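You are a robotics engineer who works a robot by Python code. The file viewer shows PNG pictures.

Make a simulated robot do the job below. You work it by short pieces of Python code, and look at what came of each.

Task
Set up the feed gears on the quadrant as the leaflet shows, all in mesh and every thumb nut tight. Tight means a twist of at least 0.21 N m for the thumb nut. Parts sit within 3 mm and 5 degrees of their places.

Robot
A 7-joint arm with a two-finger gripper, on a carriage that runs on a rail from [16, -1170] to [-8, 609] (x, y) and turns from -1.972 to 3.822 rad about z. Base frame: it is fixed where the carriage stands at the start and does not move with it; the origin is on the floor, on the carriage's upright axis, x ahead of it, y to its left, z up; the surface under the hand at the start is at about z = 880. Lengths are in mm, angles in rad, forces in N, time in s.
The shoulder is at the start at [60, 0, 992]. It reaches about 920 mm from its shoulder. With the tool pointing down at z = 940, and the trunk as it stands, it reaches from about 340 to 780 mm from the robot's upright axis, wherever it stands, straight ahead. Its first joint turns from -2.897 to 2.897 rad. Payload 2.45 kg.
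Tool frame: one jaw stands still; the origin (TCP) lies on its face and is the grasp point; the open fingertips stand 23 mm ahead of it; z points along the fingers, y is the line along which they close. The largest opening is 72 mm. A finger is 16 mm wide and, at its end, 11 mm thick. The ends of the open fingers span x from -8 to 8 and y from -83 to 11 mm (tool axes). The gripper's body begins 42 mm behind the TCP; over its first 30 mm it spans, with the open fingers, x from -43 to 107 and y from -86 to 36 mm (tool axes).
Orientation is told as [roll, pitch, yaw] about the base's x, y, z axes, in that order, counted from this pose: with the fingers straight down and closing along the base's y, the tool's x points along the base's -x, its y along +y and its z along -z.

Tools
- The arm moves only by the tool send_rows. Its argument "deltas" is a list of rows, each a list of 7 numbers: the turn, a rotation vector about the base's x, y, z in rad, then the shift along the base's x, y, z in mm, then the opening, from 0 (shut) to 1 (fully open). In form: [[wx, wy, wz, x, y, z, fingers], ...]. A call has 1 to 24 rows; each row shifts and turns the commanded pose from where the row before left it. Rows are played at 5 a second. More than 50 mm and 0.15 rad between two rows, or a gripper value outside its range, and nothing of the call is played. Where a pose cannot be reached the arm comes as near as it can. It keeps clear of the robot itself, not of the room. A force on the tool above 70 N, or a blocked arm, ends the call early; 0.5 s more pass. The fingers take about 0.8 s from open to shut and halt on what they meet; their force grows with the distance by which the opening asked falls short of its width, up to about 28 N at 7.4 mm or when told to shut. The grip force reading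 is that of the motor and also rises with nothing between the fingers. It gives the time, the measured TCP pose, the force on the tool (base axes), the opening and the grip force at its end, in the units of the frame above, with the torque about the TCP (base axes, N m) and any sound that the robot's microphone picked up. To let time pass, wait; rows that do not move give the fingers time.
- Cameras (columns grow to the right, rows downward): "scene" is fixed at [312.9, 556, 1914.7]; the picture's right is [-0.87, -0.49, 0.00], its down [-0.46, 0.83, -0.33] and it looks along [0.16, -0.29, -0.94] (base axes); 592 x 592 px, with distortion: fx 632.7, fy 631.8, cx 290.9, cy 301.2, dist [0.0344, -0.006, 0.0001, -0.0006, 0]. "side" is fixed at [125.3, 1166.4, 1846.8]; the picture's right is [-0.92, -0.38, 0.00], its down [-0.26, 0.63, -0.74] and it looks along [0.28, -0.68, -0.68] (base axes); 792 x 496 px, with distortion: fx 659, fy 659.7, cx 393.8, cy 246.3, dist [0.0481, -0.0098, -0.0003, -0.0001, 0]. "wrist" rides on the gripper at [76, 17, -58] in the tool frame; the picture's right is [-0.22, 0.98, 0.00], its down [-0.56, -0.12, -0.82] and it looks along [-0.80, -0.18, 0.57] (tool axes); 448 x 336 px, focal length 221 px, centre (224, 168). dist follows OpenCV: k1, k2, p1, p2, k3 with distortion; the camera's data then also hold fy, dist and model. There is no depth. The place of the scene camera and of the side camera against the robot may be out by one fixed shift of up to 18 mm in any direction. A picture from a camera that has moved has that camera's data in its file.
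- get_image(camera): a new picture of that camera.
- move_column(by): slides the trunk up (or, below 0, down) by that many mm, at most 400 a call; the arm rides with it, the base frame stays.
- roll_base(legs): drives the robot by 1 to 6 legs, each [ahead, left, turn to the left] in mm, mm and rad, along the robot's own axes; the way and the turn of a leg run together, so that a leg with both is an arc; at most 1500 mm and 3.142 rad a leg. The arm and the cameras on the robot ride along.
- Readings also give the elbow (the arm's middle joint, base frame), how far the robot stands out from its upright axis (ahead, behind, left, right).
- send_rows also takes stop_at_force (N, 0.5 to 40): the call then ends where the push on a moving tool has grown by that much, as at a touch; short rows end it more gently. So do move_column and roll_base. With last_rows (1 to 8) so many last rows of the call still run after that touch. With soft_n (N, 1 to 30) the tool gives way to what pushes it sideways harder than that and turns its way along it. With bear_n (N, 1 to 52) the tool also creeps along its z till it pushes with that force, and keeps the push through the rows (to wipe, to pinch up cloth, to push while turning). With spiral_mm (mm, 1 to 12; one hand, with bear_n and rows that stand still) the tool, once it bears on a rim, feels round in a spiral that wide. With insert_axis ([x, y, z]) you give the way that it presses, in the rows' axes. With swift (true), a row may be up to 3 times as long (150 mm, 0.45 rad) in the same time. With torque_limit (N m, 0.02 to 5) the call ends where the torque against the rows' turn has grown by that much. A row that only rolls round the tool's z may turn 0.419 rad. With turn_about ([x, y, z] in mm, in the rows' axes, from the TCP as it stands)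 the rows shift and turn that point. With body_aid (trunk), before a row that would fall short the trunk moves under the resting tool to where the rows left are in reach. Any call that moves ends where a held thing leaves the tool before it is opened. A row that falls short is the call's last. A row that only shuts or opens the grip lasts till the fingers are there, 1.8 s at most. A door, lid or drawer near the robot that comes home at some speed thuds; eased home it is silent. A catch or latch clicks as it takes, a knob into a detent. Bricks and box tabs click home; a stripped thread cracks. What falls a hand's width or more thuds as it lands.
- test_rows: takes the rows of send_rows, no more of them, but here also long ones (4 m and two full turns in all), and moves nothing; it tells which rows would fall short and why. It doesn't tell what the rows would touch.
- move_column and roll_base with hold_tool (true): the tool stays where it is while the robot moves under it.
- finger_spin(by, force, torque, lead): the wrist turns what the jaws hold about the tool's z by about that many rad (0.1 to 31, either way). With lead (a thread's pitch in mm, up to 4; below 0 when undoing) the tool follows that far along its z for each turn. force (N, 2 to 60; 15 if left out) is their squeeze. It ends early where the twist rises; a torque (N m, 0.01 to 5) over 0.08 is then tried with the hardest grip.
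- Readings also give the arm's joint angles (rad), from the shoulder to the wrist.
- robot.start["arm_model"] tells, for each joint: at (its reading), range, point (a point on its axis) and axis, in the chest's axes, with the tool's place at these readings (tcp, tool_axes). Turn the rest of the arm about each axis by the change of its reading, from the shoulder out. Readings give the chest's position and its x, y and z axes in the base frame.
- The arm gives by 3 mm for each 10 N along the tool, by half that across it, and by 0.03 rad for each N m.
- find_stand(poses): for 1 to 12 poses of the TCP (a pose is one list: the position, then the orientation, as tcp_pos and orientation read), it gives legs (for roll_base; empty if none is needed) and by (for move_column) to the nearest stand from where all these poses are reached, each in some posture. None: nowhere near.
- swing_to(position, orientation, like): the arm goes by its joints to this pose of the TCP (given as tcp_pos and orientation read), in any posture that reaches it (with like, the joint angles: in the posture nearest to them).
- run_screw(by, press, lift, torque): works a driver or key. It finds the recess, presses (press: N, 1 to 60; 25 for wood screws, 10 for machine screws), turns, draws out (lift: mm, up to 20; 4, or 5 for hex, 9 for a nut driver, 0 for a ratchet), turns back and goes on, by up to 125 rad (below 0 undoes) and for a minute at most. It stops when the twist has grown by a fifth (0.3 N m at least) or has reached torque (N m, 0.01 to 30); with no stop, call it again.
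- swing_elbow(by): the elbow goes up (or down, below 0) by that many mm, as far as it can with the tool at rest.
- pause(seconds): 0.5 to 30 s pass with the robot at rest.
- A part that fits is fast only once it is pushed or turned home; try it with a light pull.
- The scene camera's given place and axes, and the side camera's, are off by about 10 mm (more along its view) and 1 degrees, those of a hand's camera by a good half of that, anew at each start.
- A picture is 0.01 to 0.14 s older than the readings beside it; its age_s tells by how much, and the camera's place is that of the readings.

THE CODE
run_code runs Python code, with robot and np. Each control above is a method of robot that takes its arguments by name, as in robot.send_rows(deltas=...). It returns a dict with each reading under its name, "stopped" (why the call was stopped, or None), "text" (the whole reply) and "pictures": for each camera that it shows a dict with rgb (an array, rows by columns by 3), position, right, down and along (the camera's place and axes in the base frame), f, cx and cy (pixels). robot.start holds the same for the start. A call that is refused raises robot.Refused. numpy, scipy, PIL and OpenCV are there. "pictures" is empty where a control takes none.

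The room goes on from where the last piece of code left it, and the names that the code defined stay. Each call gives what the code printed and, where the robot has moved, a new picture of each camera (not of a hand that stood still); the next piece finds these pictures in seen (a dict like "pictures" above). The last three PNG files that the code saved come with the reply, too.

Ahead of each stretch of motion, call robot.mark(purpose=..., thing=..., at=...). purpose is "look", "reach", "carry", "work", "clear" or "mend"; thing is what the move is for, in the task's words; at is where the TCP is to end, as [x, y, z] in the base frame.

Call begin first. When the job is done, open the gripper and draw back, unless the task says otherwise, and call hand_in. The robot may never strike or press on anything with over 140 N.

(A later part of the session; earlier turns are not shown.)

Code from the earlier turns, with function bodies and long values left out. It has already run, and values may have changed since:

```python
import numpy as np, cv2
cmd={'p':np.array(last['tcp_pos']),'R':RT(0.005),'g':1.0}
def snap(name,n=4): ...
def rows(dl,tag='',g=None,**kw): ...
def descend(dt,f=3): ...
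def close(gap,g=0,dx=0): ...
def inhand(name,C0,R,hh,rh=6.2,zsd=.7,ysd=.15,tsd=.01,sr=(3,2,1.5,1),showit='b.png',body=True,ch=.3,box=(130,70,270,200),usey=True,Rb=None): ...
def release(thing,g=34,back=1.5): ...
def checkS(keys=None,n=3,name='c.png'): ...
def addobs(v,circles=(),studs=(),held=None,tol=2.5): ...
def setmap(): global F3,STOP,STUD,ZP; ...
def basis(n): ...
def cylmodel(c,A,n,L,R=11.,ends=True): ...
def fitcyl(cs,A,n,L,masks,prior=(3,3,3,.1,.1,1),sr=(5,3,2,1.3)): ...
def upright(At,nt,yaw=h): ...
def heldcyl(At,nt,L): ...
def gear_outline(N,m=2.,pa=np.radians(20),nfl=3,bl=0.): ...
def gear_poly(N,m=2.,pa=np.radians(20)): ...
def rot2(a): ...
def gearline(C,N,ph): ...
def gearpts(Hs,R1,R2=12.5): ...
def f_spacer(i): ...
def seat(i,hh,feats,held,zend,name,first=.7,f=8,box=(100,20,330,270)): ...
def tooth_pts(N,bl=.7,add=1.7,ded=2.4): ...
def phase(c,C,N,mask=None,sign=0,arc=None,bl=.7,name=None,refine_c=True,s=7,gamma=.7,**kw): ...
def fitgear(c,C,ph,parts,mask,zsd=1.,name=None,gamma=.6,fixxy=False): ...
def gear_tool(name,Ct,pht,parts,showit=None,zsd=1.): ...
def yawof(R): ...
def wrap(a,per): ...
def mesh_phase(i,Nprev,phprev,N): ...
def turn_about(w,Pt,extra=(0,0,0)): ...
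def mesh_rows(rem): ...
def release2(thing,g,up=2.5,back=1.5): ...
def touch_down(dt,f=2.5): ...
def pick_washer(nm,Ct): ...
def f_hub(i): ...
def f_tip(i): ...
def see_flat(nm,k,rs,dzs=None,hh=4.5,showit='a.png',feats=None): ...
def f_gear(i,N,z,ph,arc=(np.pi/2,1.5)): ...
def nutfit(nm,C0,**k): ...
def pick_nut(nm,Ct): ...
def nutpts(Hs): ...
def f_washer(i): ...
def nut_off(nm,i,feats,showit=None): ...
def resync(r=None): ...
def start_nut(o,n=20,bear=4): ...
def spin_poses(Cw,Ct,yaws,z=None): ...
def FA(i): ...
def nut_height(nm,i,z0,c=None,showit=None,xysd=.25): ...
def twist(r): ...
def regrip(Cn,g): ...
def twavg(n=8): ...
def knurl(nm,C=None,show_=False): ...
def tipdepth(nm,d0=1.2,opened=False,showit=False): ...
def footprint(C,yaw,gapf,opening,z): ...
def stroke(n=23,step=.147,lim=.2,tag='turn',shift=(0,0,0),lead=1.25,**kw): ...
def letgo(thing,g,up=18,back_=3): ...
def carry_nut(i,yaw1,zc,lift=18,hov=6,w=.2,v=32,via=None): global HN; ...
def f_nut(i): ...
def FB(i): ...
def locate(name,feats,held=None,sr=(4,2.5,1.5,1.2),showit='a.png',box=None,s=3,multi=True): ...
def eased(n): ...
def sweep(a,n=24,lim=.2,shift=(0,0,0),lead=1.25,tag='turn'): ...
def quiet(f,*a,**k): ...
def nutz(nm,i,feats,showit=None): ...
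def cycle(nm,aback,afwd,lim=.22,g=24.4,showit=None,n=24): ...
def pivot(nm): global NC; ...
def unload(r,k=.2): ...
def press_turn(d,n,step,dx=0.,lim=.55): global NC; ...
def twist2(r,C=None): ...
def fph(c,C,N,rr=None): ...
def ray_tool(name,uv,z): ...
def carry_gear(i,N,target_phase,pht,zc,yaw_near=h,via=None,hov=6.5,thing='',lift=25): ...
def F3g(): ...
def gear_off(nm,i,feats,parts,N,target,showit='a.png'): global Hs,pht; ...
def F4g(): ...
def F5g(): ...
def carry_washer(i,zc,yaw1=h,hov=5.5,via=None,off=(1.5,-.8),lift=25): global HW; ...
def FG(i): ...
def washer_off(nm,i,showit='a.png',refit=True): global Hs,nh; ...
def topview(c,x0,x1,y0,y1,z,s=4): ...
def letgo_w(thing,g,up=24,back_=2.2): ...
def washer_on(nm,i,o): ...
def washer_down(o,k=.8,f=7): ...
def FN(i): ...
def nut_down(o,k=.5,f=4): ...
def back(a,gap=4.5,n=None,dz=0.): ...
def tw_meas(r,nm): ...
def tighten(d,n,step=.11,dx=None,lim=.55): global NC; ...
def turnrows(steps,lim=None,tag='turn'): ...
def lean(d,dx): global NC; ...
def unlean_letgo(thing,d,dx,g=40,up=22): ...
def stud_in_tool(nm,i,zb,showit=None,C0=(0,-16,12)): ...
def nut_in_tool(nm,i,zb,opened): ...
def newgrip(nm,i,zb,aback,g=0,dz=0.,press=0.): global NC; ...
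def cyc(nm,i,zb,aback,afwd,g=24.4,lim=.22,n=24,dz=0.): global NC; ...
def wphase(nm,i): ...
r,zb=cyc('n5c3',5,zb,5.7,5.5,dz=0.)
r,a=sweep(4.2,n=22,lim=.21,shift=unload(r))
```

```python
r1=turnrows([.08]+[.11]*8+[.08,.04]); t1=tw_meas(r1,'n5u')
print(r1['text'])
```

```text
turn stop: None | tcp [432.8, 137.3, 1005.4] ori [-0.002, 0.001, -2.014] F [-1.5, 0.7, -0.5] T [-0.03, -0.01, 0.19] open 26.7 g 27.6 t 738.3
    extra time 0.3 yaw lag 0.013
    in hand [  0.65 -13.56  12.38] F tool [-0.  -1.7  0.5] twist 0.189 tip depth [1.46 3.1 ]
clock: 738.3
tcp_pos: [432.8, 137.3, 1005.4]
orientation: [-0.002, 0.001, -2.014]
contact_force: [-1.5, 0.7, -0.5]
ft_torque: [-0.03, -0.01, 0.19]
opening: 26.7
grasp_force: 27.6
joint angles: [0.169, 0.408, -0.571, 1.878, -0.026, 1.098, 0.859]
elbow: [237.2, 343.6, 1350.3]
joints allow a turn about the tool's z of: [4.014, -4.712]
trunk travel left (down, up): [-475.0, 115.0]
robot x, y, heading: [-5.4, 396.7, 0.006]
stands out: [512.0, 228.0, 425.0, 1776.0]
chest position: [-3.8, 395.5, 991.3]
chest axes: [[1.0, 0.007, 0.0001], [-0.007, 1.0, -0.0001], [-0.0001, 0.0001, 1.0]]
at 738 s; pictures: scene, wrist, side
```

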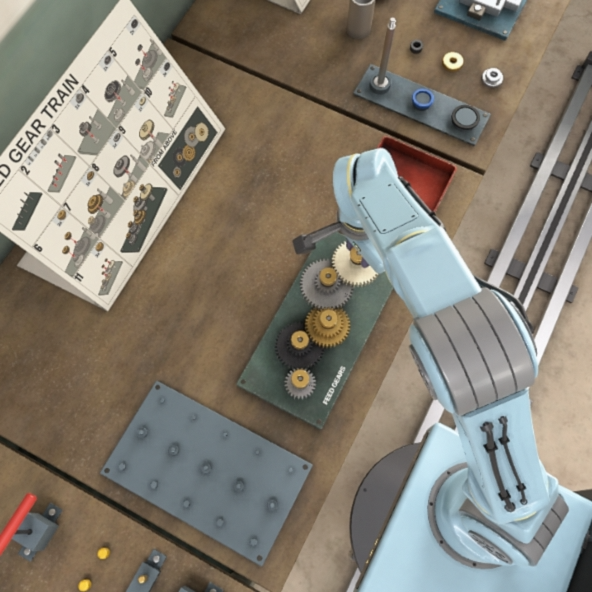

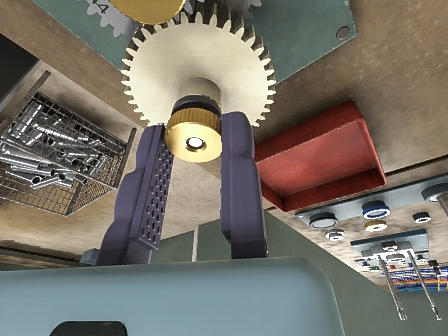

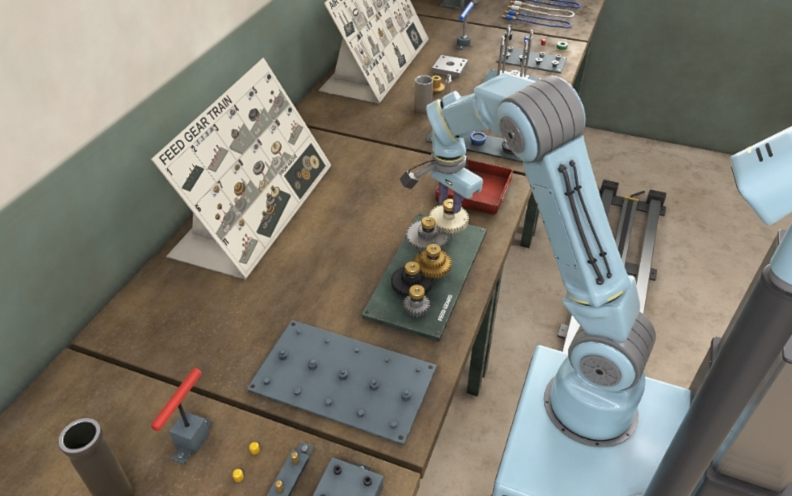

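```python
r2=turnrows([.08,.11,.11,.08,.05]); t2=tw_meas(r2,'n5v')
```

```text
turn stop: None | tcp [427.4, 133.8, 1007.3] ori [-0.005, 0.003, -2.447] F [-0.9, -0.6, 0.5] T [0.0, -0.05, 0.2] open 26.7 g 27.8 t 739.6
    extra time 0.3 yaw lag 0.01
    in hand [  0.45 -13.49  12.99] F tool [-1.1 -0.1 -0.5] twist 0.185 tip depth [1.26 2.97]
at 740 s; pictures: scene, wrist, side
```

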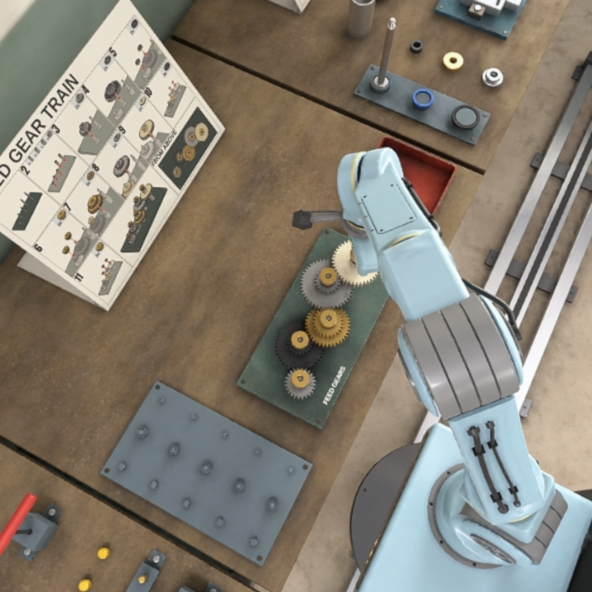

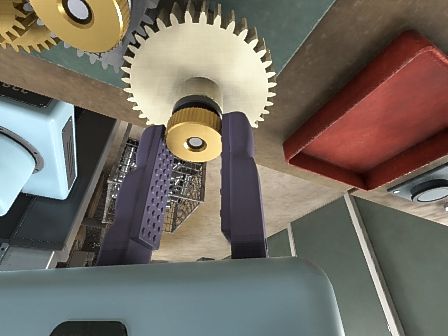

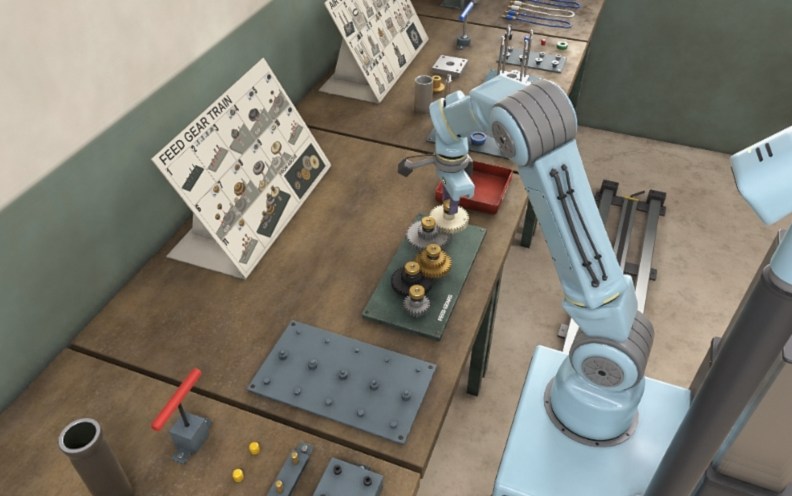

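```python
r3=turnrows([.06,.08,.05]); t3=tw_meas(r3,'n5w')
```

```text
turn stop: None | tcp [425.4, 132.5, 1006.5] ori [-0.003, 0.004, -2.632] F [-0.3, 1.0, 0.9] T [0.0, 0.0, 0.28] open 26.8 g 27.9 t 740.5
    extra time 0.3 yaw lag 0.015
    in hand [  0.68 -13.6   12.38] F tool [ 0.2 -1.  -0.9] twist 0.282 tip depth [1.56 3.01]
at 740 s; pictures: scene, wrist, side
```

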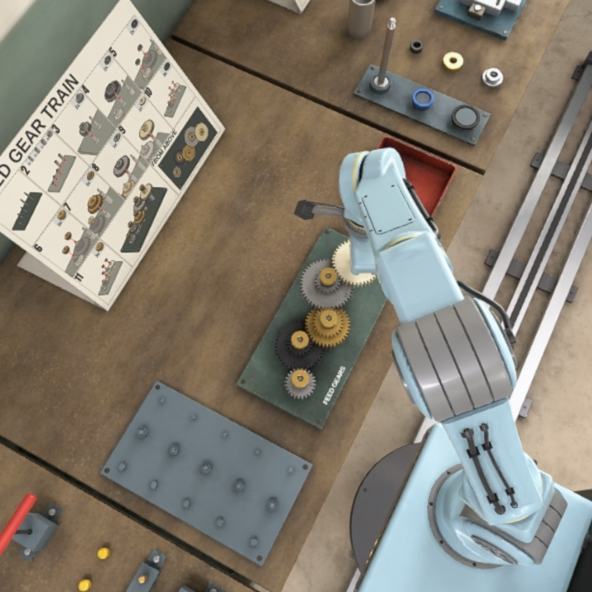

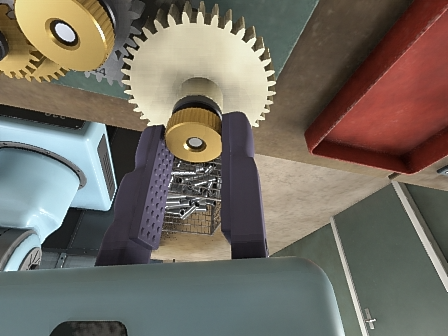

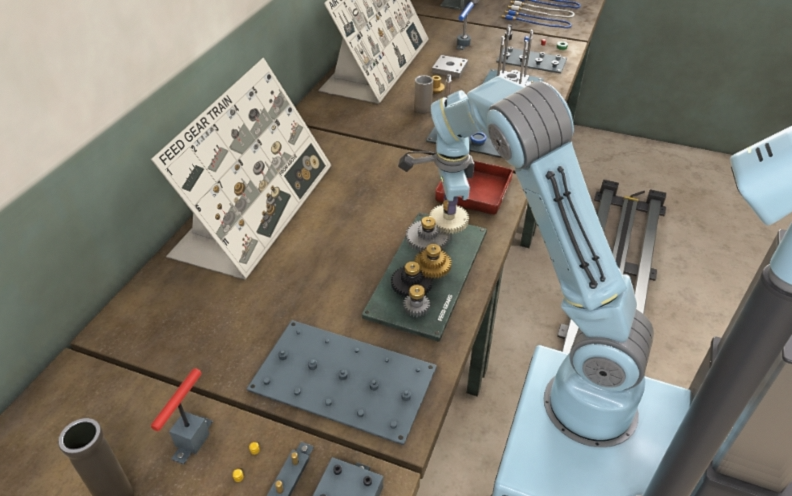

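```python
p0=cmd['p'].copy()
d=cmd['R'][:,1]*3
end=p0+d+np.array([10,-25,100.])
robot.mark(purpose='clear',thing='thumb nut on stud 5',at=end.round(1).tolist())
g1=40/72
R_=[[0,0,0,0,0,0,g1],[0,0,0,d[0]*.5,d[1]*.5,0,g1],[0,0,0,d[0]*.5,d[1]*.5,7,g1],[0,0,0,0,0,17,g1],
    [0,0,0,2,-5,24,52/72],[0,0,0,4,-9,24,64/72],[0,0,0,3,-8,18,1],[0,0,0,1,-3,10,1]]
print(robot.test_rows(deltas=R_)['text'])
r=rows(R_,tag='clear')
```

```text
every row is in reach
clear stop: None | tcp [436.4, 104.6, 1108.4] ori [-0.005, 0.006, -2.642] F [-0.1, 0.4, -0.2] T [0.0, -0.04, 0.03] open 71.5 g 0.1 t 742.7
    cmd [ 437.8  103.9 1106.4] meas-cmd [-1.4  0.7  2. ]
at 743 s; pictures: scene, wrist, side
```

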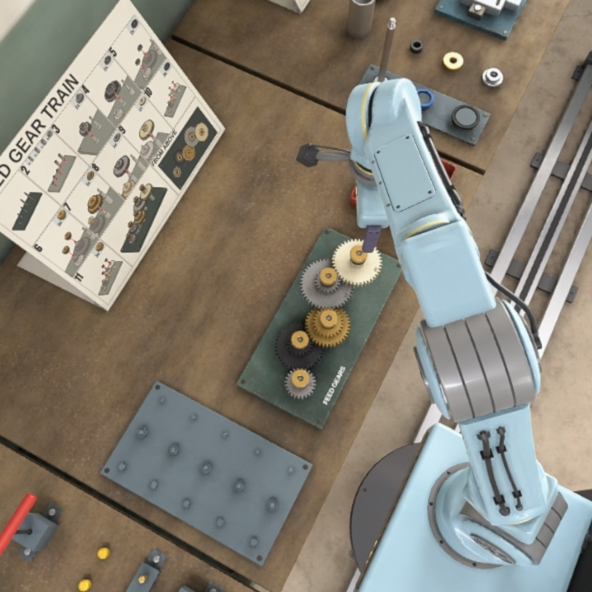

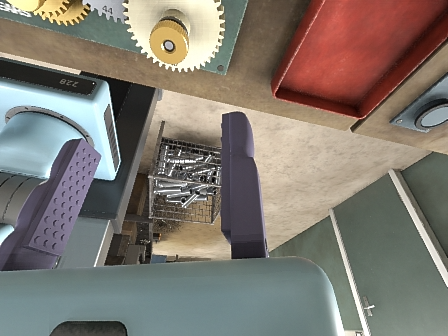

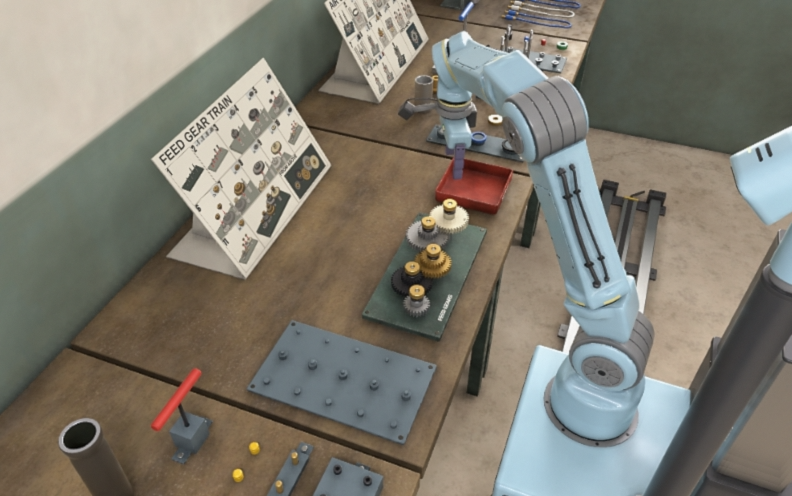

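```python
from PIL import Image
def avg(cam,n=6):
    return np.mean([robot.get_image(camera=cam)['pictures'][cam]['rgb'].astype(float) for _ in range(n)],0).clip(0,255).astype(np.uint8)
sc=avg('scene'); sd=avg('side')
a=Image.fromarray(sc).crop((230,215,410,435)).resize((720,880),Image.LANCZOS)
b=Image.fromarray(sd).crop((355,180,500,345)).resize((773,880),Image.LANCZOS)
im=Image.new('RGB',(1493,880)); im.paste(a,(0,0)); im.paste(b,(720,0)); im.save('final_zoom.png')
c=Image.fromarray(sd).crop((145,50,340,285)).resize((975,1175),Image.LANCZOS); c.save('final_leaflet.png')
s0=robot.start['pictures']
im2=Image.new('RGB',(592+792,592*2))
im2.paste(Image.fromarray(s0['scene']['rgb']),(0,0)); im2.paste(Image.fromarray(s0['side']['rgb']),(592,0))
im2.paste(Image.fromarray(sc),(0,592)); im2.paste(Image.fromarray(sd),(592,592)); im2.save('final_cmp.png')
```

```text
at 743 s; pictures: final_zoom.png, final_leaflet.png, final_cmp.png
```

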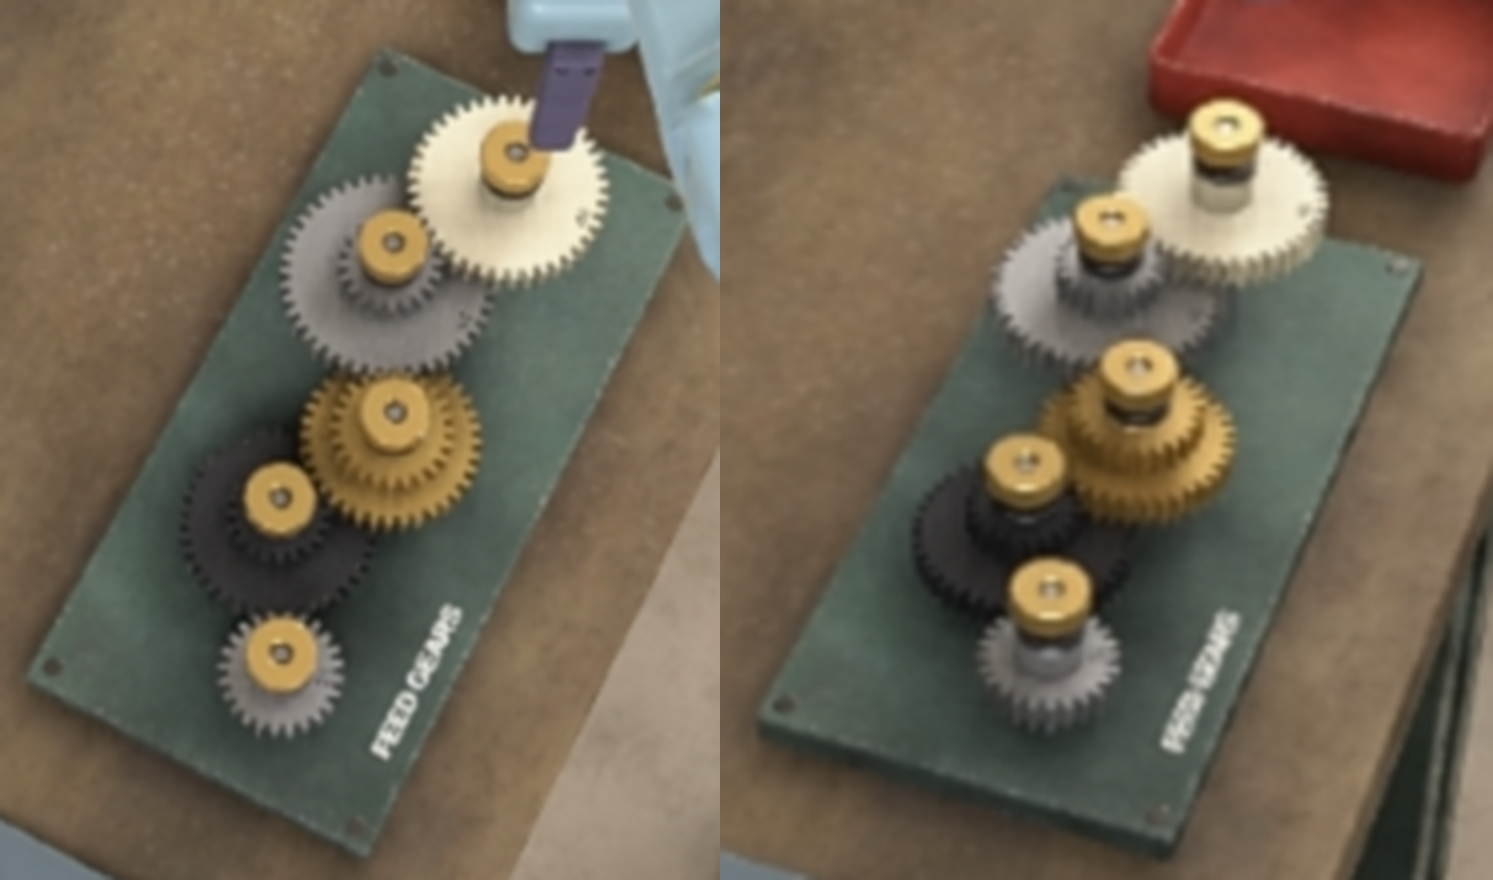

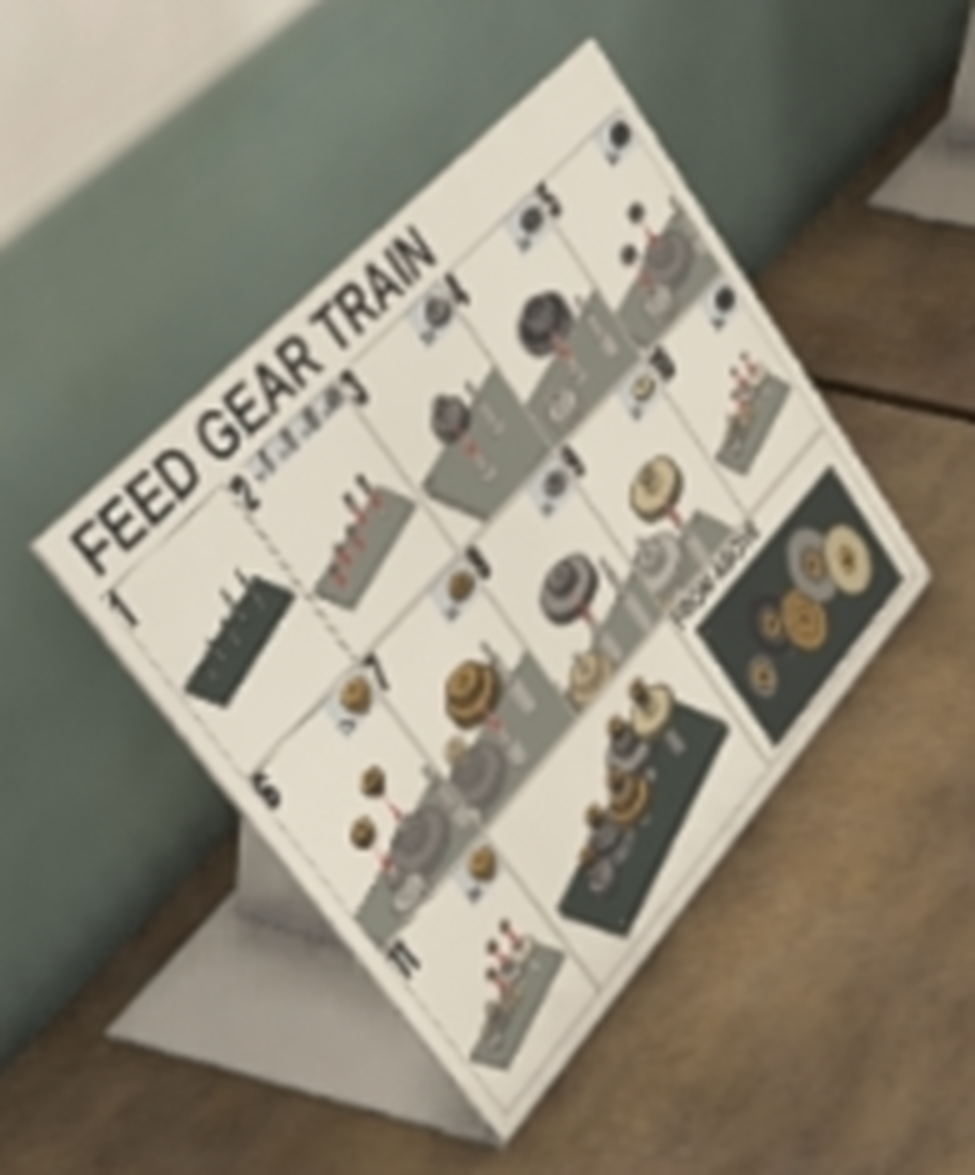

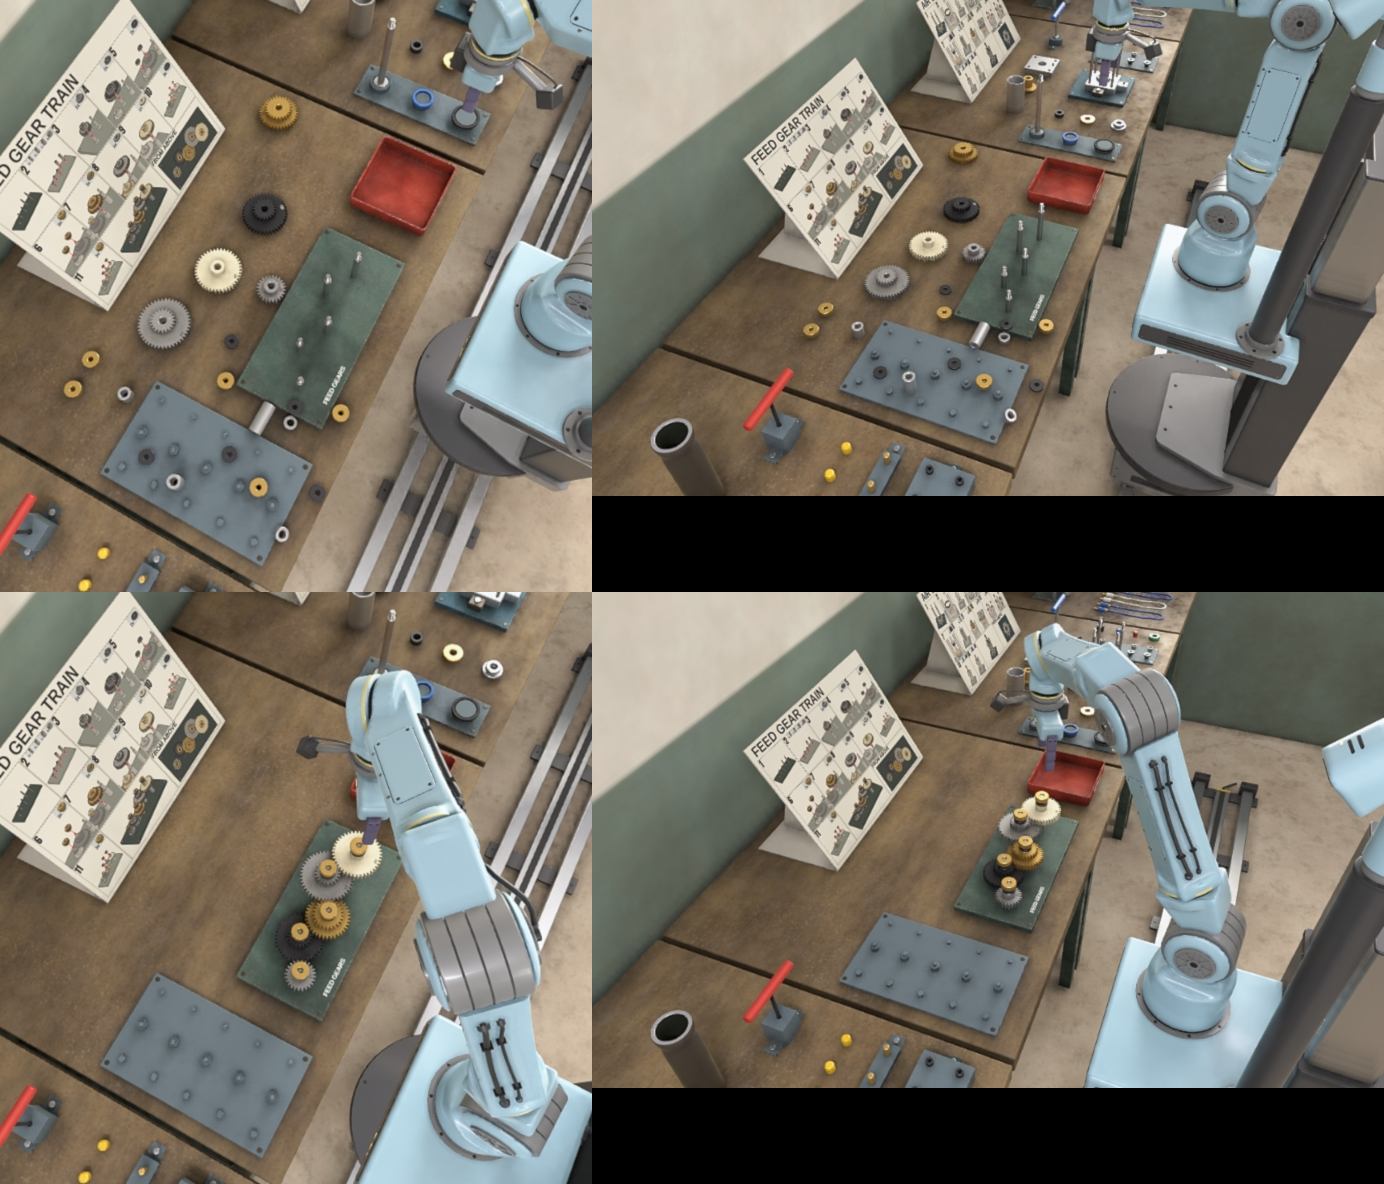

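Request:
hand_in()

```text
Handed in.
```

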